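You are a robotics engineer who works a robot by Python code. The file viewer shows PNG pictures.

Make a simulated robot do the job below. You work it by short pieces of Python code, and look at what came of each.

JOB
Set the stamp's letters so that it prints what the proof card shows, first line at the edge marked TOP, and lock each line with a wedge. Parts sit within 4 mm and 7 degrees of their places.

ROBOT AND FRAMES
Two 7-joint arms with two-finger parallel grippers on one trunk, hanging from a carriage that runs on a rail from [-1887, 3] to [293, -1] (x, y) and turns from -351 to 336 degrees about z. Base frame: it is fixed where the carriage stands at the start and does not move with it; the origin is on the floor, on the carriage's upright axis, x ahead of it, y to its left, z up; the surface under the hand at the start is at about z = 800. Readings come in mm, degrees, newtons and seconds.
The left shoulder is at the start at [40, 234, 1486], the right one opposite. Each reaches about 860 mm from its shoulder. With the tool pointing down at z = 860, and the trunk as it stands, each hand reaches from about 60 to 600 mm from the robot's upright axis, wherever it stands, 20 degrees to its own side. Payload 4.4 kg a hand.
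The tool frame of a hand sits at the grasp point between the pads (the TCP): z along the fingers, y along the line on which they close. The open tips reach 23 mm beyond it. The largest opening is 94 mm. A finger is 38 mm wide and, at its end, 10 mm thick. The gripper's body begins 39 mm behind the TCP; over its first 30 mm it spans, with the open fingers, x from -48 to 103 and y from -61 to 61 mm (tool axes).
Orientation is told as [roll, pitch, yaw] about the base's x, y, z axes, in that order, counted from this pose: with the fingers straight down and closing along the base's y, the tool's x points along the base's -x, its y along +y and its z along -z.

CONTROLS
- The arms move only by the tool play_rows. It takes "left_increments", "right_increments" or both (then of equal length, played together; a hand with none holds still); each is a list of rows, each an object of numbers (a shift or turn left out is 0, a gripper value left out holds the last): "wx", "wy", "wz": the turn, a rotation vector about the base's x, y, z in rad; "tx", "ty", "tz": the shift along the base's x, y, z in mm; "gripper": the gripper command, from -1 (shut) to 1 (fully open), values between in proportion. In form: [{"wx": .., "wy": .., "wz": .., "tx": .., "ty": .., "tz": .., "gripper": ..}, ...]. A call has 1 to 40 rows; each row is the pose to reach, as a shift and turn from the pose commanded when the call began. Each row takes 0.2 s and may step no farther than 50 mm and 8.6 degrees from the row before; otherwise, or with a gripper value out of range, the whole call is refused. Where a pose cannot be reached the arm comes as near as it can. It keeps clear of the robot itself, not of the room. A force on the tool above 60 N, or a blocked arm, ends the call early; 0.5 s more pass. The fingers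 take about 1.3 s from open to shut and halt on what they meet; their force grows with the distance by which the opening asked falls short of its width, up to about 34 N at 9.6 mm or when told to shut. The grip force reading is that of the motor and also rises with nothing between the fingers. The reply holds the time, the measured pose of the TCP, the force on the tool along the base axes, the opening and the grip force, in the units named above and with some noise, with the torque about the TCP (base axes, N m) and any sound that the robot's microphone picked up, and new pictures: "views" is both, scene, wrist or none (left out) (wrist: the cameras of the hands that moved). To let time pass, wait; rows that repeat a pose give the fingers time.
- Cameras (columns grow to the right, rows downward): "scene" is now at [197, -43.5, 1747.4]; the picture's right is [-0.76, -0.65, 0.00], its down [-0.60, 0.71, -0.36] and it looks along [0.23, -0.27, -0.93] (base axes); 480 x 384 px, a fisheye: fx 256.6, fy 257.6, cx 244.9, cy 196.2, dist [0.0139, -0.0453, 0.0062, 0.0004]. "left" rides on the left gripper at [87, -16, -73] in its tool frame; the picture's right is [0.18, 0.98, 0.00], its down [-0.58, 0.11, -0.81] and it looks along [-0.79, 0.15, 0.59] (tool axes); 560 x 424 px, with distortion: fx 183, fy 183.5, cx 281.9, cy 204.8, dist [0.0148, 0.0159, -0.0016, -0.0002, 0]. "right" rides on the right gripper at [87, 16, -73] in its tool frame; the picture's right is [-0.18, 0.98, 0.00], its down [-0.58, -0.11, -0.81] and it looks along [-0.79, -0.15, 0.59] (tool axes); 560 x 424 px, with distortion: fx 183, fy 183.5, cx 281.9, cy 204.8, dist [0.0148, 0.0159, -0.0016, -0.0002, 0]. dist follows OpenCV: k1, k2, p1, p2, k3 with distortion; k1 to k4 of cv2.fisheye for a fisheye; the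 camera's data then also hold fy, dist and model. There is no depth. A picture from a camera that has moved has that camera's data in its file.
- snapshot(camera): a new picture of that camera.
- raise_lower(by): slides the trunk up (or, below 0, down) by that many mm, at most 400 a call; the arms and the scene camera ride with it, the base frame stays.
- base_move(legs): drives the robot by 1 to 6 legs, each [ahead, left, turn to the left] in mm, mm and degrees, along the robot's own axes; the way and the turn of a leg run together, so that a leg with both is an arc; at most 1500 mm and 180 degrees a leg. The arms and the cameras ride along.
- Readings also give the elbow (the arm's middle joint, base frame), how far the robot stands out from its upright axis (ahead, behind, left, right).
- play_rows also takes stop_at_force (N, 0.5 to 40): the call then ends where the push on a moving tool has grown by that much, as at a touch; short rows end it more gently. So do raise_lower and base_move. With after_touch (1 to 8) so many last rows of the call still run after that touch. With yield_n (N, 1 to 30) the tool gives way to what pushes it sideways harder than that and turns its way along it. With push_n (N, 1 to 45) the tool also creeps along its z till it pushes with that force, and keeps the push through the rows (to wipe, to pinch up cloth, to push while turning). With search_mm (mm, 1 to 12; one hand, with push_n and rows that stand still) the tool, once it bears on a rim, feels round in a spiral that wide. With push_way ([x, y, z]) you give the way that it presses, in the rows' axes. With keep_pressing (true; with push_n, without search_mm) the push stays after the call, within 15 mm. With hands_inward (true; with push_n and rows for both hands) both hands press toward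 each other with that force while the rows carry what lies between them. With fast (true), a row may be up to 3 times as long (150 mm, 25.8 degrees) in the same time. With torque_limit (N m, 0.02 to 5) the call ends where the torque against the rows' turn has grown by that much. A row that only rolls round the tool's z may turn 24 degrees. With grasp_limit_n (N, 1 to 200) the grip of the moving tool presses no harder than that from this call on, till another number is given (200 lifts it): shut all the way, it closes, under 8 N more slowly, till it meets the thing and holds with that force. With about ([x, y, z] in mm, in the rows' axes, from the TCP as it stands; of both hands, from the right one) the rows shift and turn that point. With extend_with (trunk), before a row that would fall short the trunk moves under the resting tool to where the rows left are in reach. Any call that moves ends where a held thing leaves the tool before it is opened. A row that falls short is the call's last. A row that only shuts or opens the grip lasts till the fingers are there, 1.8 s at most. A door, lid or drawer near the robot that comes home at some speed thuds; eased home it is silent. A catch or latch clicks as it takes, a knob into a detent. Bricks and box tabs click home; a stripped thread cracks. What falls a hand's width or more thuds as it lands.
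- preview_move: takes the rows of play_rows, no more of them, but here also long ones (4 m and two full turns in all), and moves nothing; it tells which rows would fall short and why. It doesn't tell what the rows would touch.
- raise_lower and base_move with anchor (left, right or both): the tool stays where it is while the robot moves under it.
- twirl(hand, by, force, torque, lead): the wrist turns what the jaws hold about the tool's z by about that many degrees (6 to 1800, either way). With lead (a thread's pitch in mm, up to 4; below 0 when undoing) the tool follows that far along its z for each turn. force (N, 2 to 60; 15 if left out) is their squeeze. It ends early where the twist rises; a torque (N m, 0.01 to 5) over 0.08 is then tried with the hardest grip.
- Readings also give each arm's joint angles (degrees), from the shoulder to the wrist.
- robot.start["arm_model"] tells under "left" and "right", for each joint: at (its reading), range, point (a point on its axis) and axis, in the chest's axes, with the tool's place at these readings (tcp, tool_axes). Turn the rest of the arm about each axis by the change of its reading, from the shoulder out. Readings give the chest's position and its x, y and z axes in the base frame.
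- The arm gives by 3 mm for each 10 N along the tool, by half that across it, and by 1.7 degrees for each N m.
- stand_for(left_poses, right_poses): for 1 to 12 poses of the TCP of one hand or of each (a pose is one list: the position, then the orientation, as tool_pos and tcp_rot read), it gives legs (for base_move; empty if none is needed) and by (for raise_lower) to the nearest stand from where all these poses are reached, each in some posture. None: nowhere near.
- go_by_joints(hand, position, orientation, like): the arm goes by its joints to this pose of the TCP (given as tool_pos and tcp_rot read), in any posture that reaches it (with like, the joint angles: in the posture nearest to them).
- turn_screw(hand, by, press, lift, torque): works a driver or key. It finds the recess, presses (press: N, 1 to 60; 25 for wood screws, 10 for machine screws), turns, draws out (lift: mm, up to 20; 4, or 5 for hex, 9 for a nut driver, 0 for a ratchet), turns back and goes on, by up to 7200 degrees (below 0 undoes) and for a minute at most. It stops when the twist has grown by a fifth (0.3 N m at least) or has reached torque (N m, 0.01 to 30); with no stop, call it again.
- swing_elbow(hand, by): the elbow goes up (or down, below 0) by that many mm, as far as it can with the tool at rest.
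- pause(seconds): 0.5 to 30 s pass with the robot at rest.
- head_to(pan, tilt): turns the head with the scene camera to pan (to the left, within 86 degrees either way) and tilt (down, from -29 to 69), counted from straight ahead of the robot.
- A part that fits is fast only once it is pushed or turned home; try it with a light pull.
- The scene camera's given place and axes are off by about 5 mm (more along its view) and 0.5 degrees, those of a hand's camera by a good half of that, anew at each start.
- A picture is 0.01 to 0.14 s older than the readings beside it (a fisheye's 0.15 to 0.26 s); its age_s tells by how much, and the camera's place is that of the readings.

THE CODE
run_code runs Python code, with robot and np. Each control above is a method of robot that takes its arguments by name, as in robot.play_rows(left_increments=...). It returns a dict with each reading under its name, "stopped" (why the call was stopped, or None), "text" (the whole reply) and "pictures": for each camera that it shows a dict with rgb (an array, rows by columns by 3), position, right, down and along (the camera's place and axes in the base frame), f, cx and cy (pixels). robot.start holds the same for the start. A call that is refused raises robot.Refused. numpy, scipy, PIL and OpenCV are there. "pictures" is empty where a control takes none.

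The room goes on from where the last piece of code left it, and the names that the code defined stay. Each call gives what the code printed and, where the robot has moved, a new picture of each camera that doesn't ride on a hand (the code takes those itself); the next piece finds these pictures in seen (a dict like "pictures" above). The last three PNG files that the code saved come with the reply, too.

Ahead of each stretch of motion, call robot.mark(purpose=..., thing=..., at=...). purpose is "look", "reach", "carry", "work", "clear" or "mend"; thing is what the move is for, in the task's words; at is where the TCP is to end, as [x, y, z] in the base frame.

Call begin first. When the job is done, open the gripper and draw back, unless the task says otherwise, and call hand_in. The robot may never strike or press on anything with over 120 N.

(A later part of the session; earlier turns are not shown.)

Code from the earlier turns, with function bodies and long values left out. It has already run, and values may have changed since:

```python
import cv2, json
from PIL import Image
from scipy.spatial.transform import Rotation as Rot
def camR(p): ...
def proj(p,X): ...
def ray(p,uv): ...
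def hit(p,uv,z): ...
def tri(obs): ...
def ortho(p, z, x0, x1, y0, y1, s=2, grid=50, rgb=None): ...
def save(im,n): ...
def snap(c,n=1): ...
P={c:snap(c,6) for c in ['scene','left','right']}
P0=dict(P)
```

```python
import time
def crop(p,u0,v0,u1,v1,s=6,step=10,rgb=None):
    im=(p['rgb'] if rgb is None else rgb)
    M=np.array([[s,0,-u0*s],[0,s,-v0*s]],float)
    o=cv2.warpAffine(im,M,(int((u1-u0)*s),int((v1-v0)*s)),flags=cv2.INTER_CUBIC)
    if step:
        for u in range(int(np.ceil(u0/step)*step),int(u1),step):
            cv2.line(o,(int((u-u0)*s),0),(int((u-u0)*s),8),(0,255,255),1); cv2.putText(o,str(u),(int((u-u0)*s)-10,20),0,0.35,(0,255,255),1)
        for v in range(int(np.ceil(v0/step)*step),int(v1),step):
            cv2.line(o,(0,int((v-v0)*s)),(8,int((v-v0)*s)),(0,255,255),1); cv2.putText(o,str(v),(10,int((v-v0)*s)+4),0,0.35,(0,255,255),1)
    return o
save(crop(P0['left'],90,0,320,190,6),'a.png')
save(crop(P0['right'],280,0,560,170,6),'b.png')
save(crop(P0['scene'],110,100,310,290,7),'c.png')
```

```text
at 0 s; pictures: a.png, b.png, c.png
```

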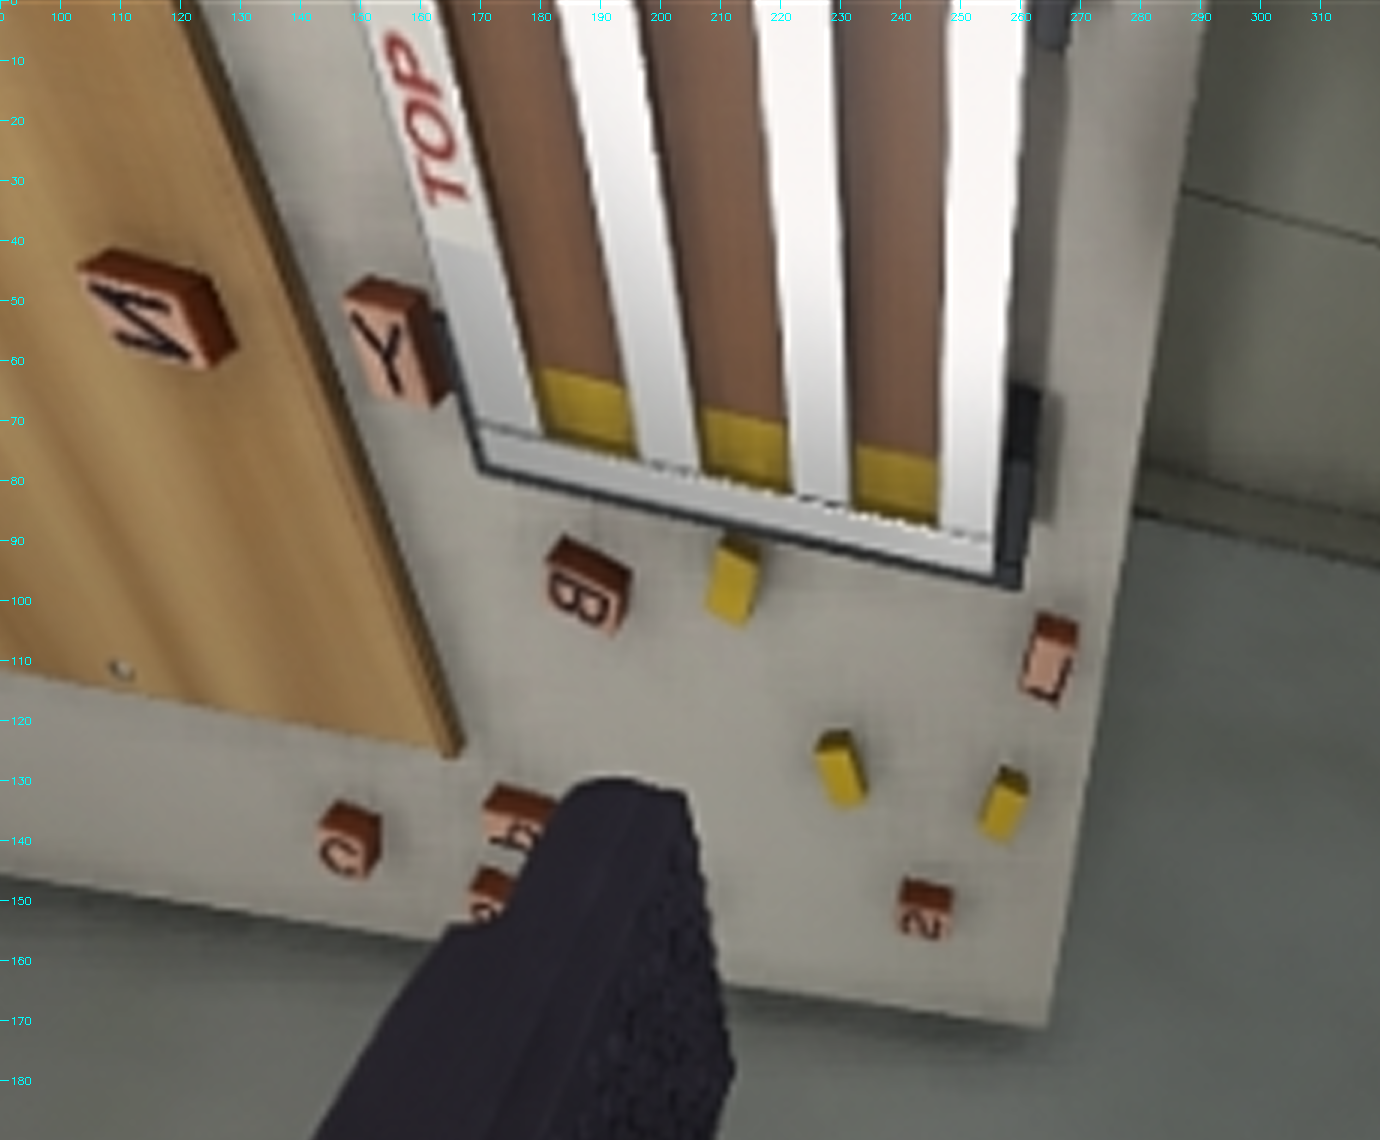

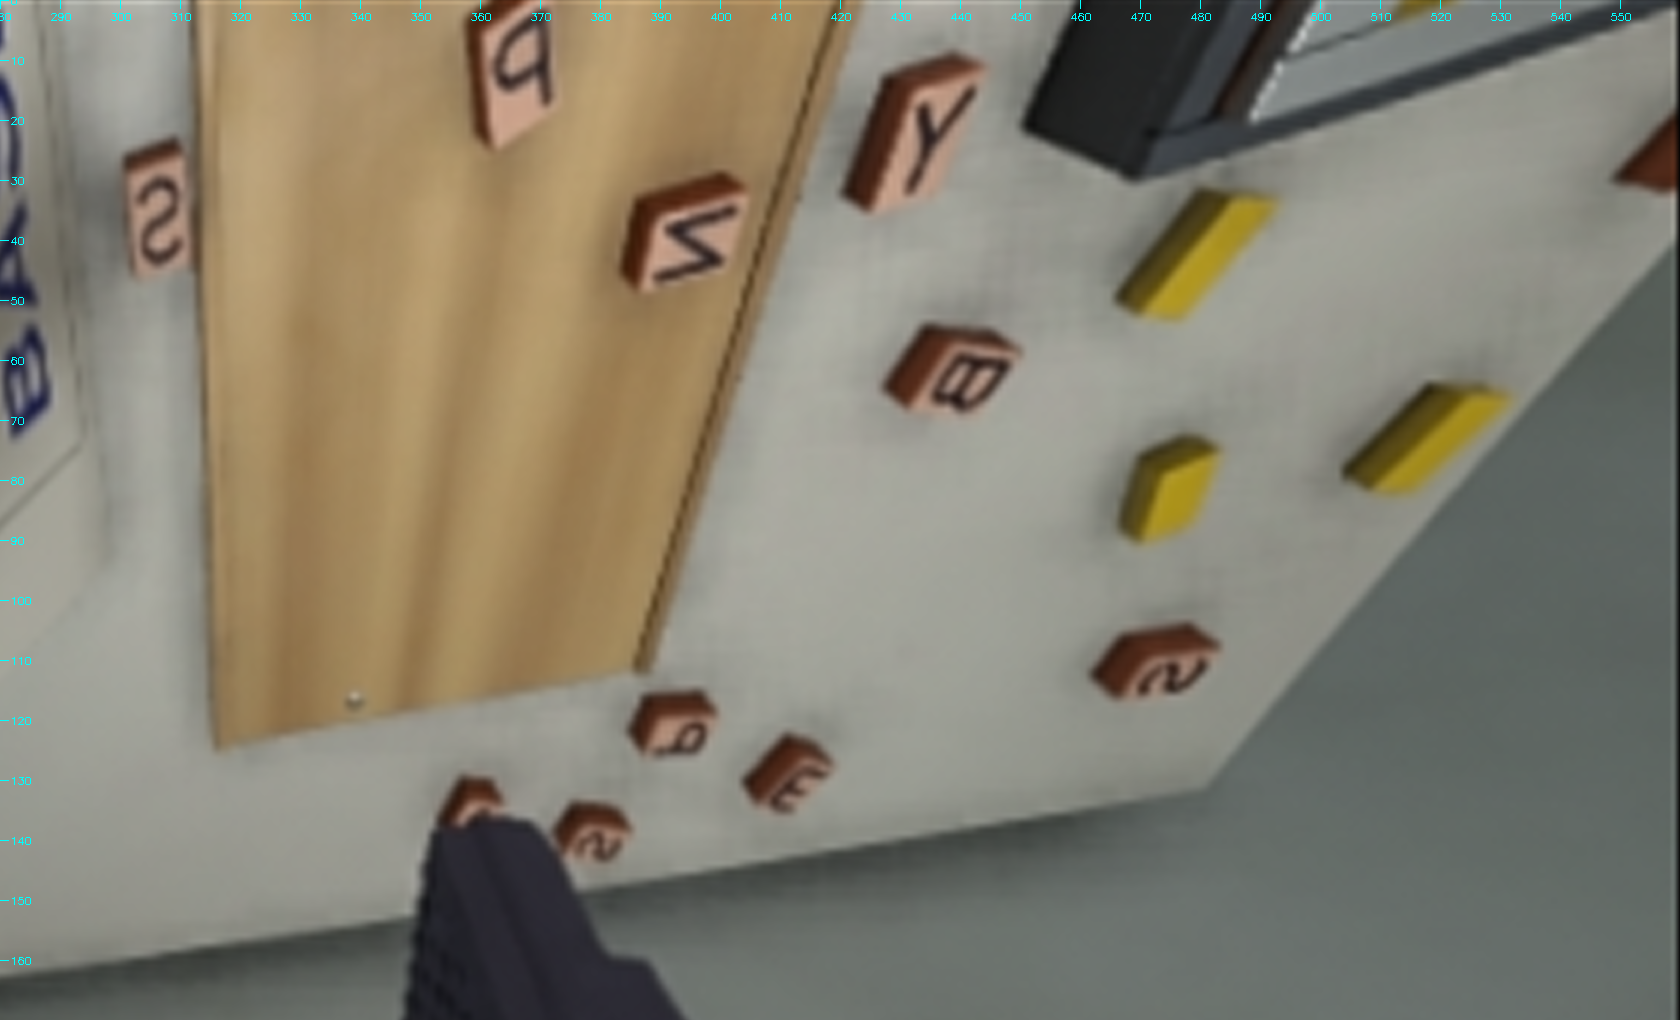

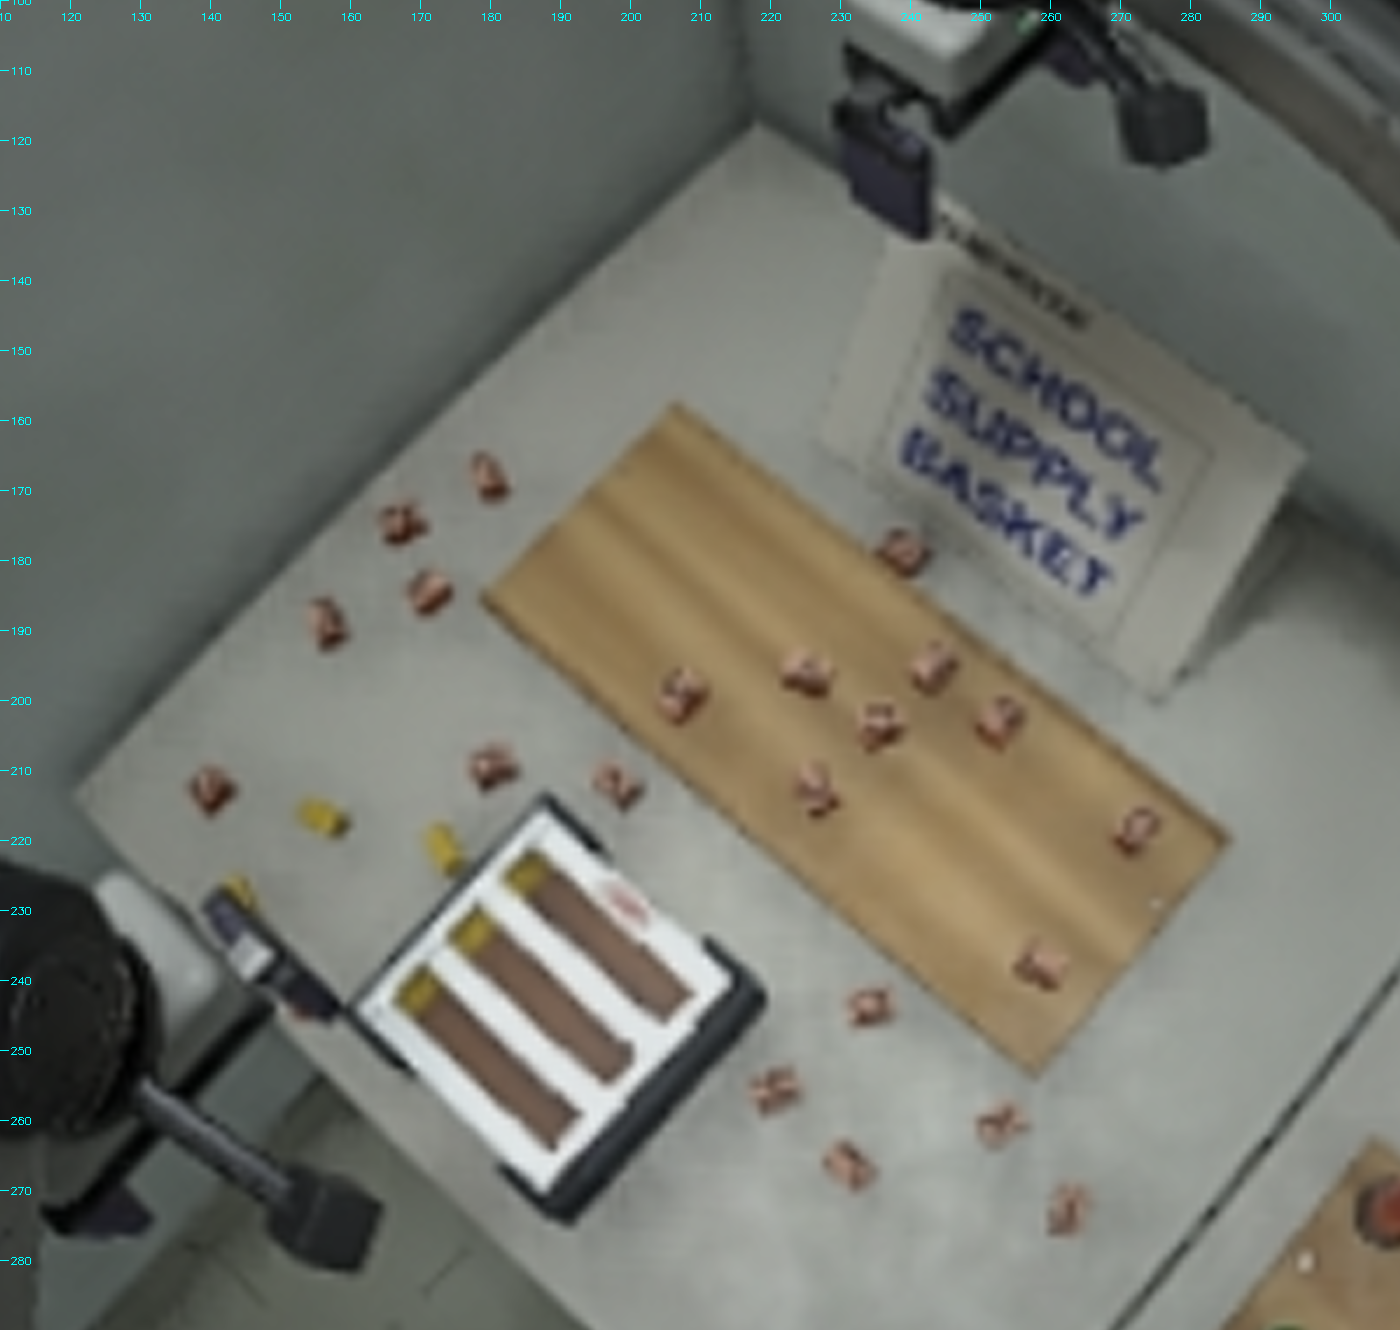

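```python
L=lambda x,y:(P0['left'],np.array([90+x/6,y/6])); Rr=lambda x,y:(P0['right'],np.array([280+x/6,y/6])); S=lambda x,y:(P0['scene'],np.array([110+x/7,100+y/7]))
for n,o in {
 'table corner':[L(1047,1027),Rr(1210,788),S(75,793)],
 'screw':[L(122,668),Rr(354,700)],
 'N center':[L(141,321),Rr(695,246)],
 'N c1':[L(80,267),Rr(640,293)],
 'N c1b':[L(80,267),Rr(642,217)],
 'N c2':[L(208,368),Rr(728,265)],
 'Y center':[L(378,350),Rr(933,138)],
 'B':[L(579,598),Rr(970,382)],
 'S':[L(924,924),Rr(1172,676)],
 'stamp white corner':[L(481,466),Rr(1253,122),S(545,805)],
 'stamp white corner2':[L(993,572),S(358,1012)],
 'holder corner':[L(478,474),Rr(1137,182)],
 'tray corner':[L(458,758),Rr(648,673),S(482,597)],
 }.items():
    X,e=tri(o); print(n,X.round(1),e)
# floor-wall line in left camera
for uv in [(840/3,235/3),(840/3,258/3),(1200/3,303/3),(1200/3,328/3),(1560/3,360/3),(1560/3,386/3)]:
    print(uv,hit(P0['left'],uv,0).round(0),hit(P0['left'],uv,80).round(0))
# room corner line in scene and right
def plane_from(p,a,b):
    d=ray(p,[a,b]);n=np.cross(d[0],d[1]);n/=np.linalg.norm(n);return n,n@p['position']
n1,c1=plane_from(P0['scene'],(604/3,0),(652/3,340/3)); n2,c2=plane_from(P0['right'],(768/3,505/3),(745/3,715/3))
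for z in [800,900,1000]:
    print(np.linalg.solve(np.array([n1[:2],n2[:2]]),[c1-n1[2]*z,c2-n2[2]*z]),n1,n2)
save(crop(P0['left'],260,0,560,190,5),'a.png')
save(crop(P0['right'],150,0,340,260,5),'b.png')
save(crop(P0['scene'],30,220,200,384,7),'c.png')
```

```text
table corner [782.5  74.9 796.5] [array([-0.6,  0.6]), array([-0.3, -0.5]), array([-0.2,  0.5])]
screw [ 656.4 -295.3  806.6] [array([0.5, 1.5]), array([-0.1, -1.4])]
N center [ 528.3 -213.8  828.3] [array([1. , 2.6]), array([ 0.3, -2.6])]
N c1 [ 528.5 -226.2  825.6] [array([3.4, 8.9]), array([ 0.9, -8.5])]
N c1b [ 521.2 -227.6  821.2] [array([0.9, 2.2]), array([ 0.2, -2.2])]
N c2 [ 535.9 -202.2  826.6] [array([0.7, 1.9]), array([ 0.2, -2. ])]
Y center [ 522.9 -154.9  819.5] [array([0.6, 2.1]), array([ 0.5, -2.6])]
B [ 586.  -114.1  817.3] [array([0.2, 1.5]), array([ 0.3, -1.9])]
S [709.4  10.9 814.7] [array([-0. ,  0.6]), array([ 0. , -0.8])]
stamp white corner [ 525.6 -112.1  870.4] [array([0.2, 2. ]), array([ 0.1, -1.2]), array([0.3, 0.4])]
stamp white corner2 [535.2  34.5 841.3] [array([0.2, 0.5]), array([0.2, 0.1])]
holder corner [ 534.4 -120.2  854.8] [array([0.4, 1.6]), array([ 0.6, -2.2])]
tray corner [ 667.8 -181.8  808.5] [array([0.2, 1.4]), array([-0.1, -1.1]), array([0.1, 0.1])]
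(280.0, 78.33333333333333) [[791. 127.   0.]] [[763. 122.  80.]]
(280.0, 86.0) [[830. 134.   0.]] [[800. 129.  80.]]
(400.0, 101.0) [[781. 908.   0.]] [[754. 853.  80.]]
(400.0, 109.33333333333333) [[827. 945.   0.]] [[797. 888.  80.]]
(520.0, 120.0) [[ 780. 1780.    0.]] [[ 752. 1669.   80.]]
(520.0, 128.66666666666666) [[ 830. 1857.    0.]] [[ 800. 1741.   80.]]
[ 801.59099723 -554.08590422] [ 0.63886178  0.76929057 -0.00690188] [-0.37033732 -0.92885239  0.00913783]
[ 801.39041524 -553.02215542] [ 0.63886178  0.76929057 -0.00690188] [-0.37033732 -0.92885239  0.00913783]
[ 801.18983324 -551.95840662] [ 0.63886178  0.76929057 -0.00690188] [-0.37033732 -0.92885239  0.00913783]
at 0 s; pictures: a.png, b.png, c.png
```

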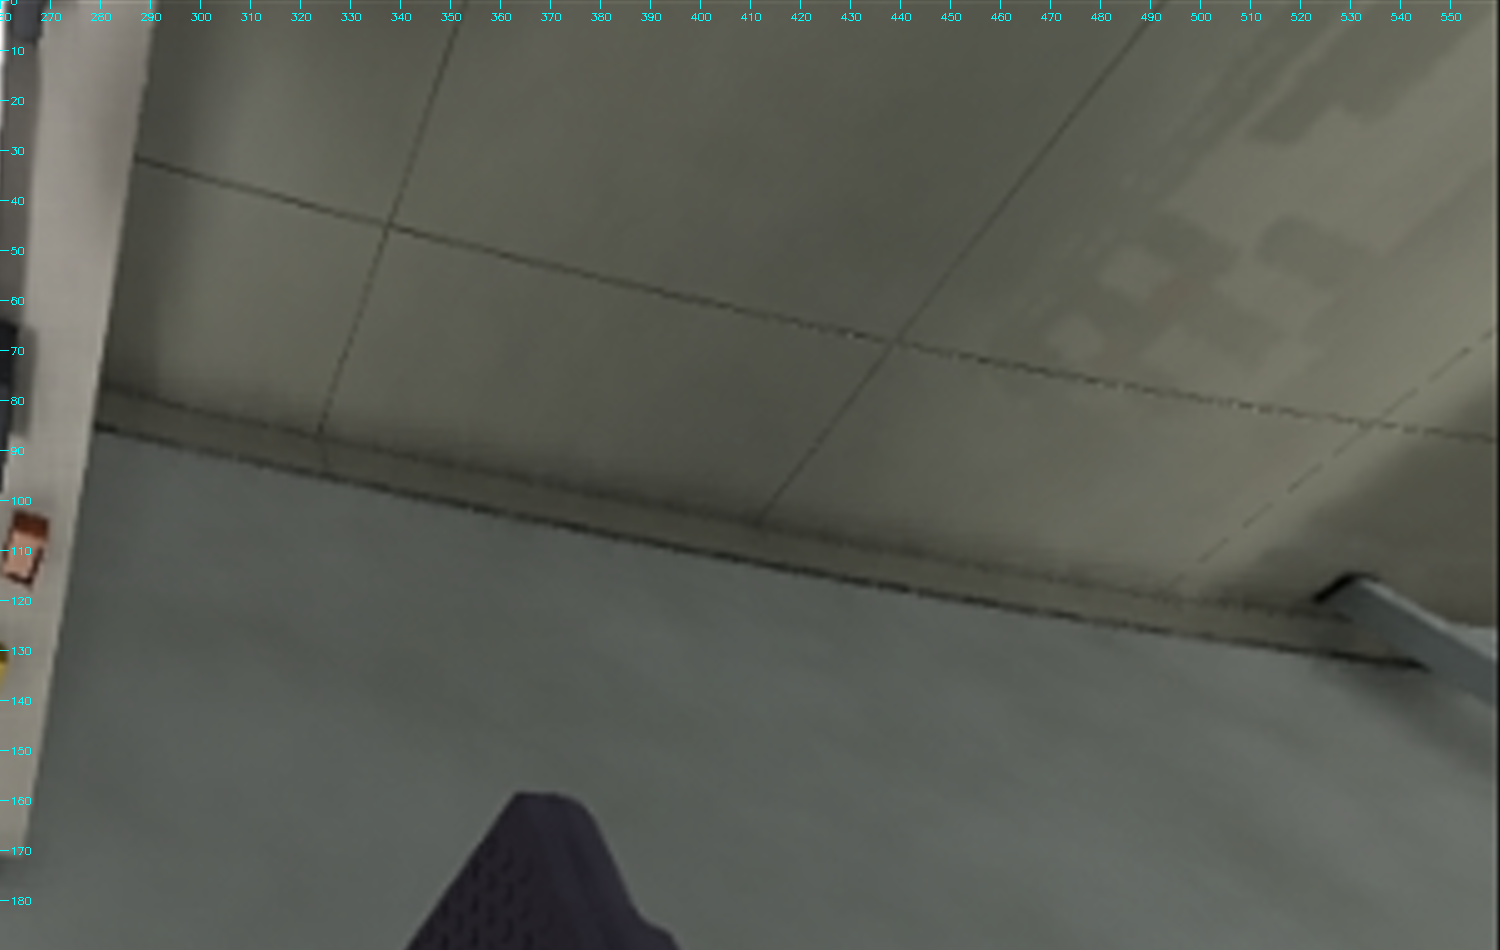

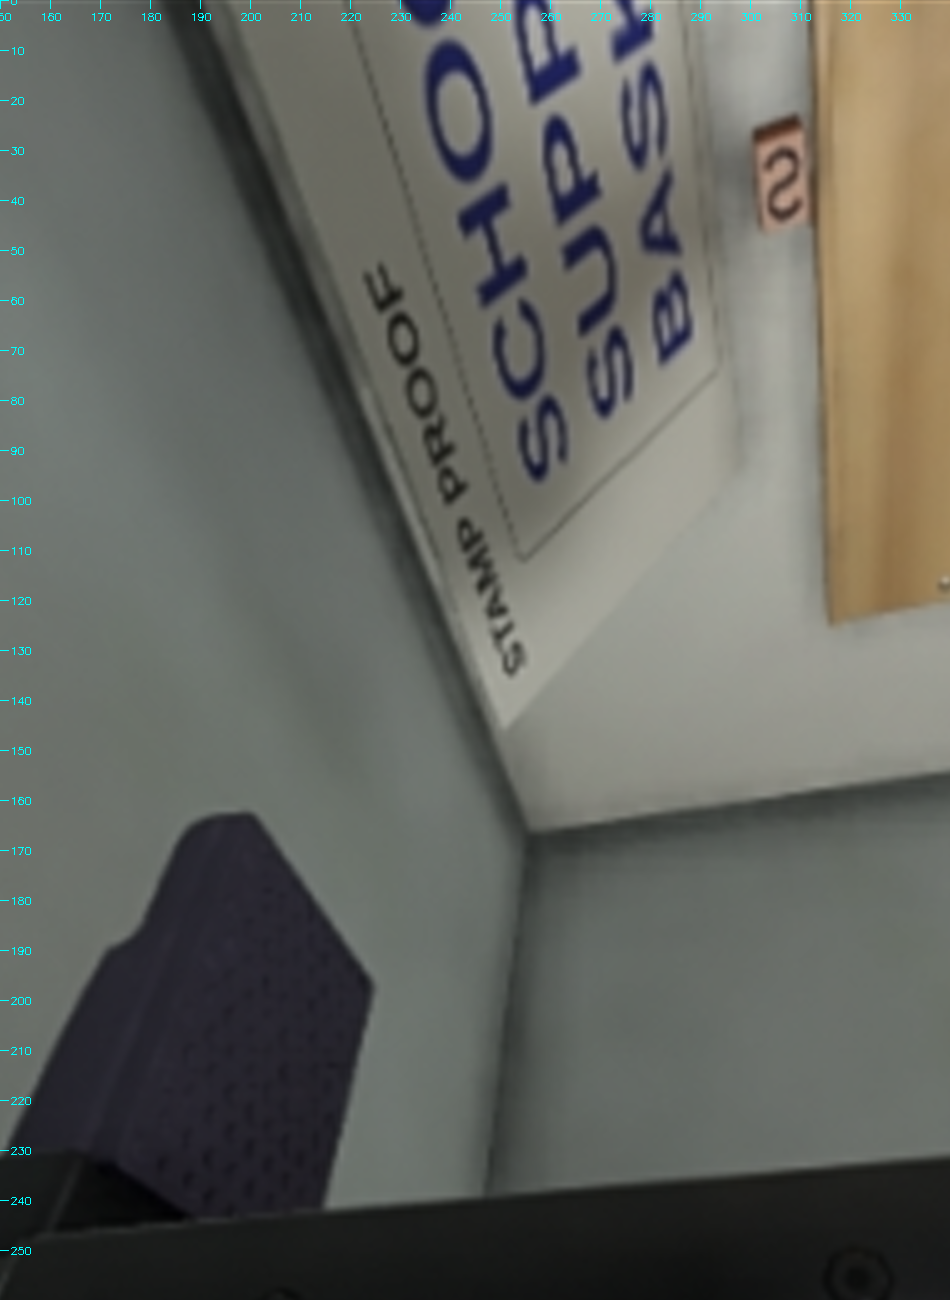

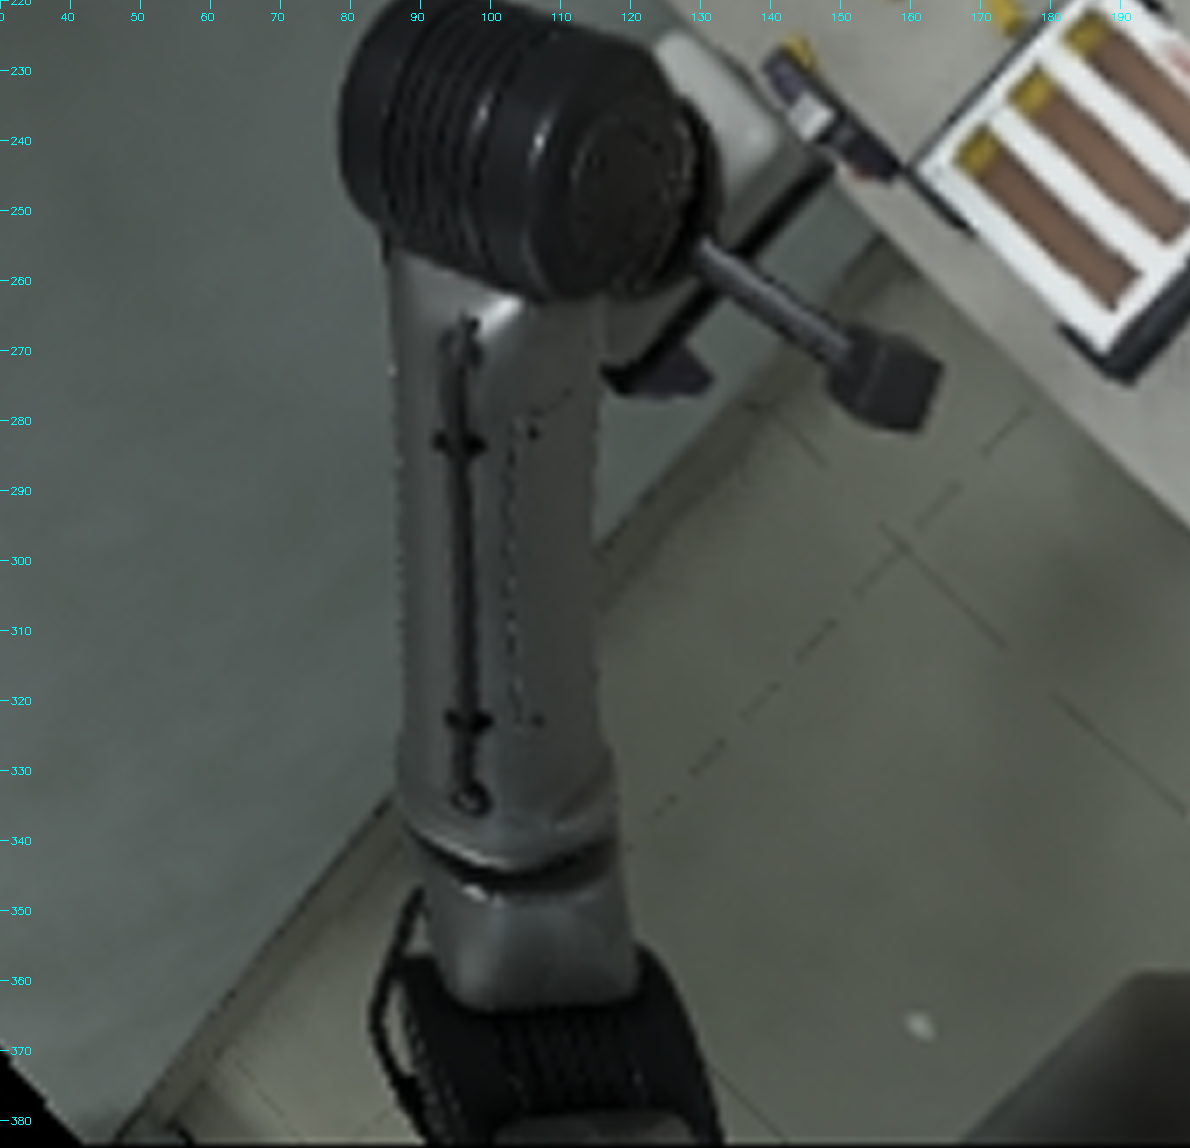

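```python
LOG=[]
def show(r,h='right'):
    global last
    last=r
    print('t',r['time_s'],'stop',r['stopped'],'| pos',r[h+'_tool_pos'],'rot',r[h+'_tcp_rot'],'F',r[h+'_contact_force'],'w',r[h+'_grip_width'],'g',r[h+'_grasp_force'])
    print('   q',r[h+'_joint angles'],'elbow',r[h+'_elbow'],'out',r['stands out'],[ (k,v) for k,v in r.items() if 'sound' in k or 'hear' in k])
robot.mark(purpose='reach',thing='letter B',at=[690,-108,1040])
r=robot.base_move(legs=[[0,0,30],[65*np.cos(np.radians(30.2)),-65*np.sin(np.radians(30.2)),0]]); print(r['text'])
r=robot.raise_lower(by=-140); print(r['text'])
show(r)
p=snap('right',3); V={'v1':p}
save(crop(p,0,0,560,424,2.5,50),'a.png')
```

```text
time_s: 2.7
left_tool_pos: [413.8, 282.7, 1167.7]
left_tcp_rot: [0.0, 0.0, 30.0]
left_contact_force: [-0.2, -0.3, 0.6]
left_ft_torque: [0.01, 0.01, 0.0]
left_grip_width: 94.0
left_grasp_force: 0.1
left_joint angles: [38.8, 18.7, -51.8, 108.3, 45.2, -114.4, 62.5]
left_elbow: [144.5, 426.5, 1216.0]
right_tool_pos: [688.0, -107.4, 1178.1]
right_tcp_rot: [0.1, 0.1, 30.0]
right_contact_force: [0.0, 0.4, 0.1]
right_ft_torque: [0.02, 0.04, 0.01]
right_grip_width: 94.2
right_grasp_force: 0.1
right_joint angles: [23.0, 38.1, -9.0, 100.4, 43.4, -115.1, 14.9]
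right_elbow: [459.2, -303.8, 1223.6]
trunk travel left (down, up): [-623.0, 147.0]
robot x, y, heading: [69.0, 2.0, 30.0]
stands out: [534.0, 94.0, 405.0, 539.0]
chest position: [64.8, 0.6, 1485.2]
chest axes: [[0.8658, 0.5004, 0.0003], [-0.5004, 0.8658, -0.0003], [-0.0004, 0.0001, 1.0]]
head pan, tilt: [-49.6, 68.8]
time_s: 5.0
left_tool_pos: [414.6, 283.7, 1027.6]
left_tcp_rot: [0.0, 0.0, 30.0]
left_contact_force: [0.1, 1.2, 0.0]
left_ft_torque: [-0.04, -0.04, -0.03]
left_grip_width: 94.0
left_grasp_force: 0.0
left_joint angles: [38.9, 18.7, -51.8, 108.4, 45.4, -114.5, 62.5]
left_elbow: [146.7, 425.8, 1075.5]
right_tool_pos: [687.0, -108.5, 1039.9]
right_tcp_rot: [0.1, 0.1, 30.0]
right_contact_force: [-0.1, 0.6, -0.4]
right_ft_torque: [0.01, -0.02, -0.03]
right_grip_width: 94.2
right_grasp_force: 0.1
right_joint angles: [23.1, 38.2, -9.0, 100.5, 43.5, -115.1, 15.0]
right_elbow: [455.7, -303.9, 1083.9]
trunk travel left (down, up): [-483.0, 287.0]
robot x, y, heading: [69.3, 2.0, 30.0]
stands out: [534.0, 94.0, 406.0, 539.0]
chest position: [65.8, -0.6, 1344.2]
chest axes: [[0.8658, 0.5004, 0.0001], [-0.5004, 0.8658, -0.0001], [-0.0001, 0.0, 1.0]]
head pan, tilt: [-49.6, 68.8]
t 5.0 stop None | pos [687.0, -108.5, 1039.9] rot [0.1, 0.1, 30.0] F [-0.1, 0.6, -0.4] w 94.2 g 0.1
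   q [23.1, 38.2, -9.0, 100.5, 43.5, -115.1, 15.0] elbow [455.7, -303.9, 1083.9] out [534.0, 94.0, 406.0, 539.0] []
at 5 s; pictures: scene, a.png
```

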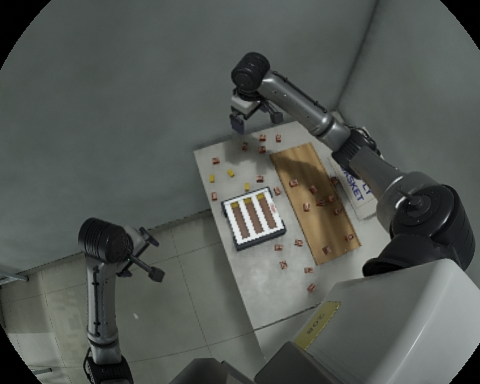

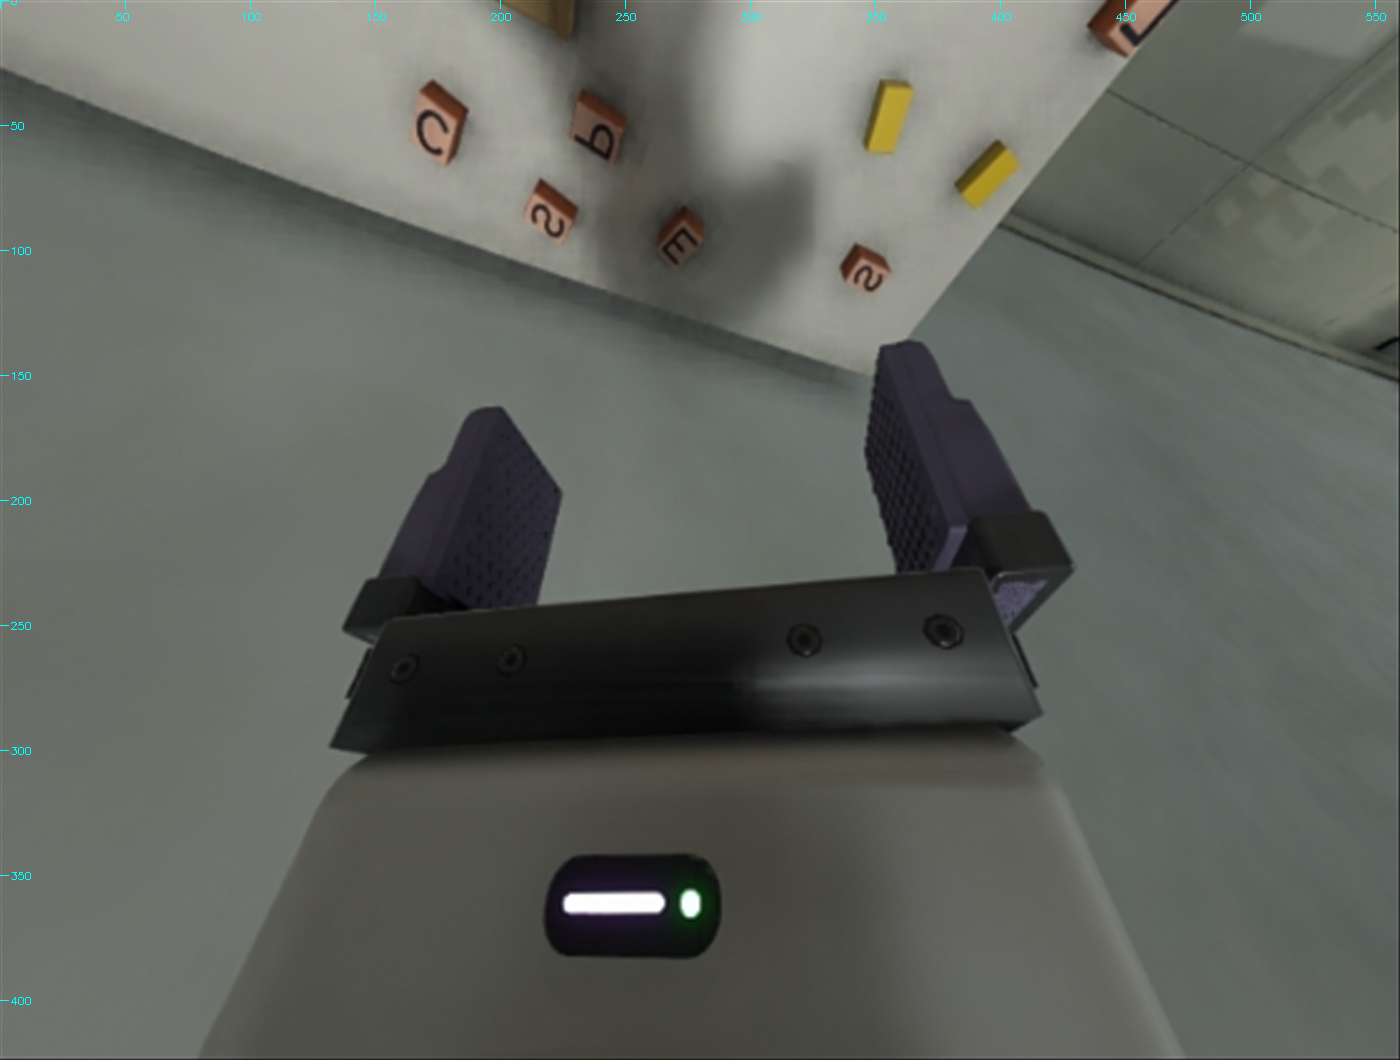

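```python
S1=snap('scene',12)
save(ortho(S1,818,130,800,-420,100,2.2),'a.png')
save(ortho(V['v1'],818,560,800,-290,100,3.5),'b.png')
print(robot.snapshot(camera='right').keys())
```

```text
dict_keys(['stopped', 'text', 'taken', 'pictures'])
at 5 s; pictures: a.png, b.png
```

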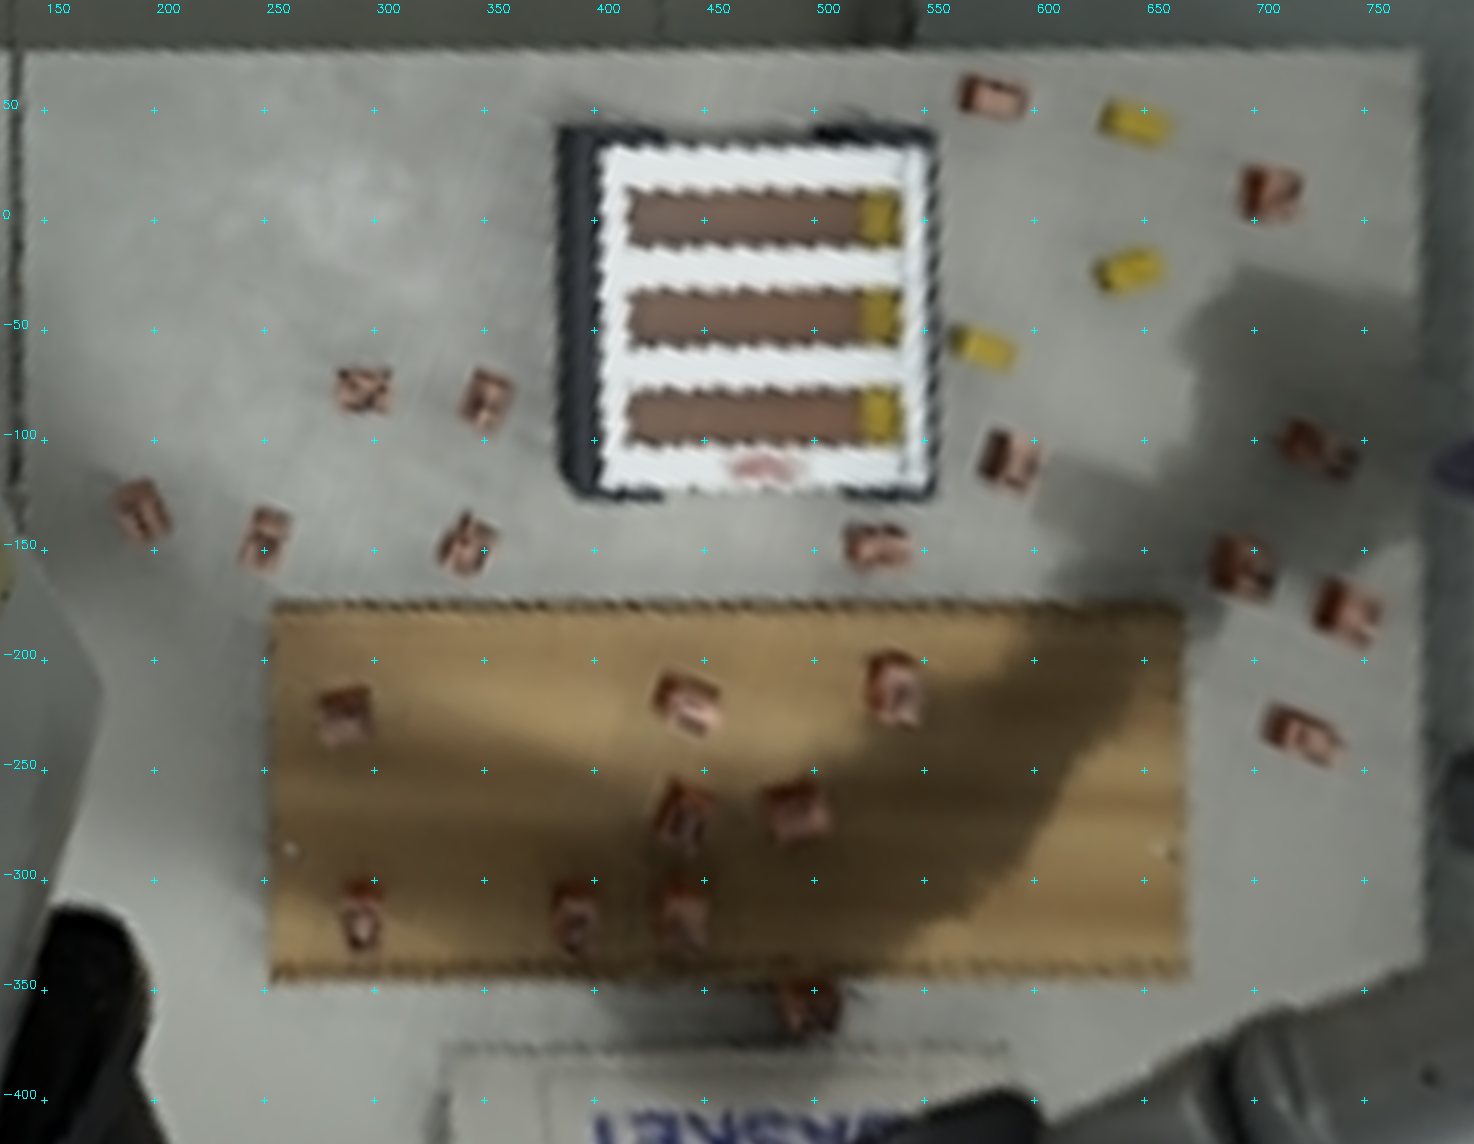

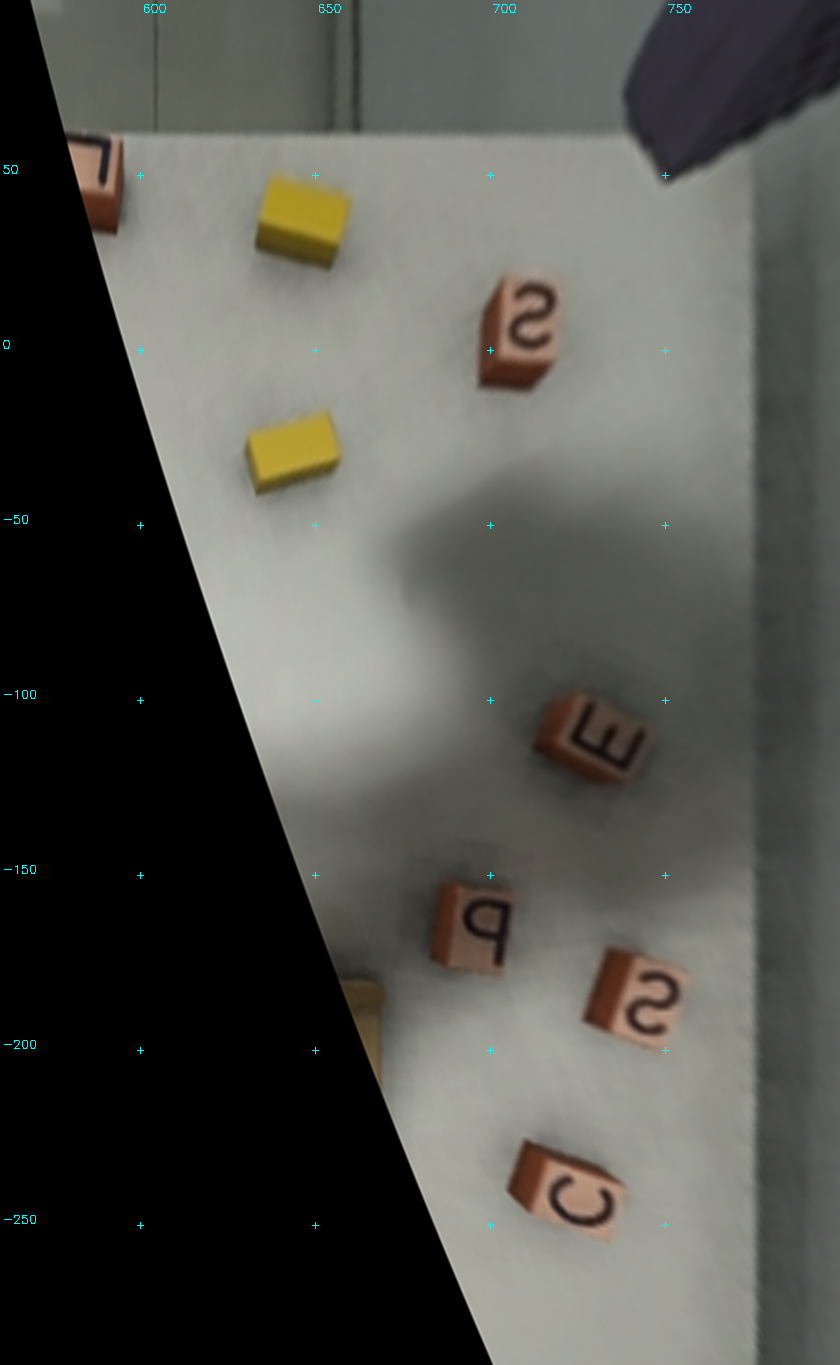

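```python
R0=np.diag([-1.,1,-1])
def Rof(rot): return Rot.from_euler('xyz',rot,degrees=True).as_matrix()@R0
def Ry_(yaw,pitch=0,roll=0): return Rof([roll,pitch,yaw])
YAW=[30.0]   # unwrapped yaw of the right tool
def cur():
    p=np.array(last['right_tool_pos'],float); e=np.array(last['right_tcp_rot'],float)
    e[2]=e[2]+360*round((YAW[0]-e[2])/360); YAW[0]=e[2]
    return np.r_[p,e[2],e[1],e[0]]      # x y z yaw pitch roll
def gcmd(w): return float(np.clip(w/47.0-1,-1,1))
def mkrows(wps,grip=None,v=38,w=7.8,blend=25,ease=True,gfrac=0.0):
    c=cur(); pts=[c]+[np.r_[np.array(q,float),np.zeros(6-len(q))] for q in wps]
    # dense polyline, corners rounded
    dense=[pts[0]]
    for i in range(1,len(pts)):
        a,b=pts[i-1],pts[i]
        if i<len(pts)-1:
            n=pts[i+1]; la=np.linalg.norm((b-a)[:3]); lb=np.linalg.norm((n-b)[:3])
            fa=min(blend/max(la,1e-6),0.5); fb=min(blend/max(lb,1e-6),0.5)
            s=b+(a-b)*fa; e=b+(n-b)*fb
            dense+=list(np.linspace(dense[-1],s,30)[1:])
            dense+=[(1-t)**2*s+2*t*(1-t)*b+t*t*e for t in np.linspace(0,1,20)[1:]]
        else: dense+=list(np.linspace(dense[-1],b,30)[1:])
    dense=np.array(dense); d=np.diff(dense,axis=0)
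    cost=np.maximum(np.linalg.norm(d[:,:3],axis=1)/v,np.linalg.norm(d[:,3:],axis=1)/w)+1e-9
    s=np.r_[0,np.cumsum(cost)]; T=s[-1]
    if ease and T>0.6:
        n=int(np.ceil(T+1.3)); prof=np.ones(n); prof[0]=0.45; prof[-1]=0.3
        if n>3: prof[-2]=0.75
        while T/prof.sum()>1.03: prof=np.insert(prof,1,1)
    else: prof=np.ones(max(1,int(np.ceil(T))))
    ss=np.cumsum(prof)/prof.sum()*T
    Q=np.stack([np.interp(ss,s,dense[:,k]) for k in range(6)],1)
    Rc=Ry_(*c[3:]); rows=[]; prev=np.zeros(3)
    for i,q in enumerate(Q):
        rv=Rot.from_matrix(Ry_(*q[3:])@Rc.T).as_rotvec(); a=np.linalg.norm(rv)
        if a>1e-6:
            alt=rv*(1-2*np.pi/a)
            if np.linalg.norm(alt-prev)<np.linalg.norm(rv-prev): rv=alt
        prev=rv; t=q[:3]-c[:3]
        row=dict(wx=rv[0],wy=rv[1],wz=rv[2],tx=t[0],ty=t[1],tz=t[2])
        if grip is not None and i>=gfrac*len(Q): row['gripper']=gcmd(grip)
        rows.append({k:float(x) for k,x in row.items()})
    return rows,Q
def go(wps,grip=None,v=38,w=7.8,blend=25,ease=True,gfrac=0.0,hold=0,quiet=False,**kw):
    rows,Q=mkrows(wps,grip,v,w,blend,ease,gfrac); rows+= [dict(rows[-1])]*hold
    assert len(rows)<=40,len(rows)
    r=robot.play_rows(right_increments=rows,**kw)
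    YAW[0]=Q[-1][3] if r['stopped'] is None else YAW[0]
    global last; last=r; LOG.append(r['text'])
    if not quiet: show(r)
    if r['stopped'] or 'short' in r['text'] or 'sound' in r['text']: print(r['text'])
    return r
def prev_(wps,**kw):
    rows,Q=mkrows(wps,**kw); print(len(rows),robot.preview_move(right_increments=rows)['text'])
prev_([[610,-135,1000,160]])
robot.mark(purpose='reach',thing='letter B',at=[596,-118,828])
r=go([[610,-135,1000,160]],grip=44,views='wrist')
q=r['pictures']['right']; Rt=Rof(r['right_tcp_rot'])
print(Rt.T@(q['position']-np.array(r['right_tool_pos'])),camR(q)@Rt)
p=snap('right',6); V['v2']=p
save(crop(p,0,0,560,300,2.8,50),'a.png'); save(ortho(p,820,130,700,-420,100,2.4),'b.png')
```

```text
18 every row is in reach
t 9.1 stop None | pos [611.1, -134.4, 999.7] rot [-0.1, -0.1, 160.2] F [-0.7, -0.7, 0.4] w 43.6 g 0.1
   q [22.9, 65.0, -39.4, 113.6, 63.4, -86.8, -92.5] elbow [462.4, -423.4, 1192.6] out [495.0, 94.0, 406.0, 647.0] []
[ 87.3698213   17.36557906 -74.18302359] [[-1.86218318e-01  9.82508353e-01 -2.74130386e-04]
 [-5.80387814e-01 -1.10228094e-01 -8.06845557e-01]
 [-7.92762716e-01 -1.50090321e-01  5.90762365e-01]]
at 9 s; pictures: scene, a.png, b.png
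```

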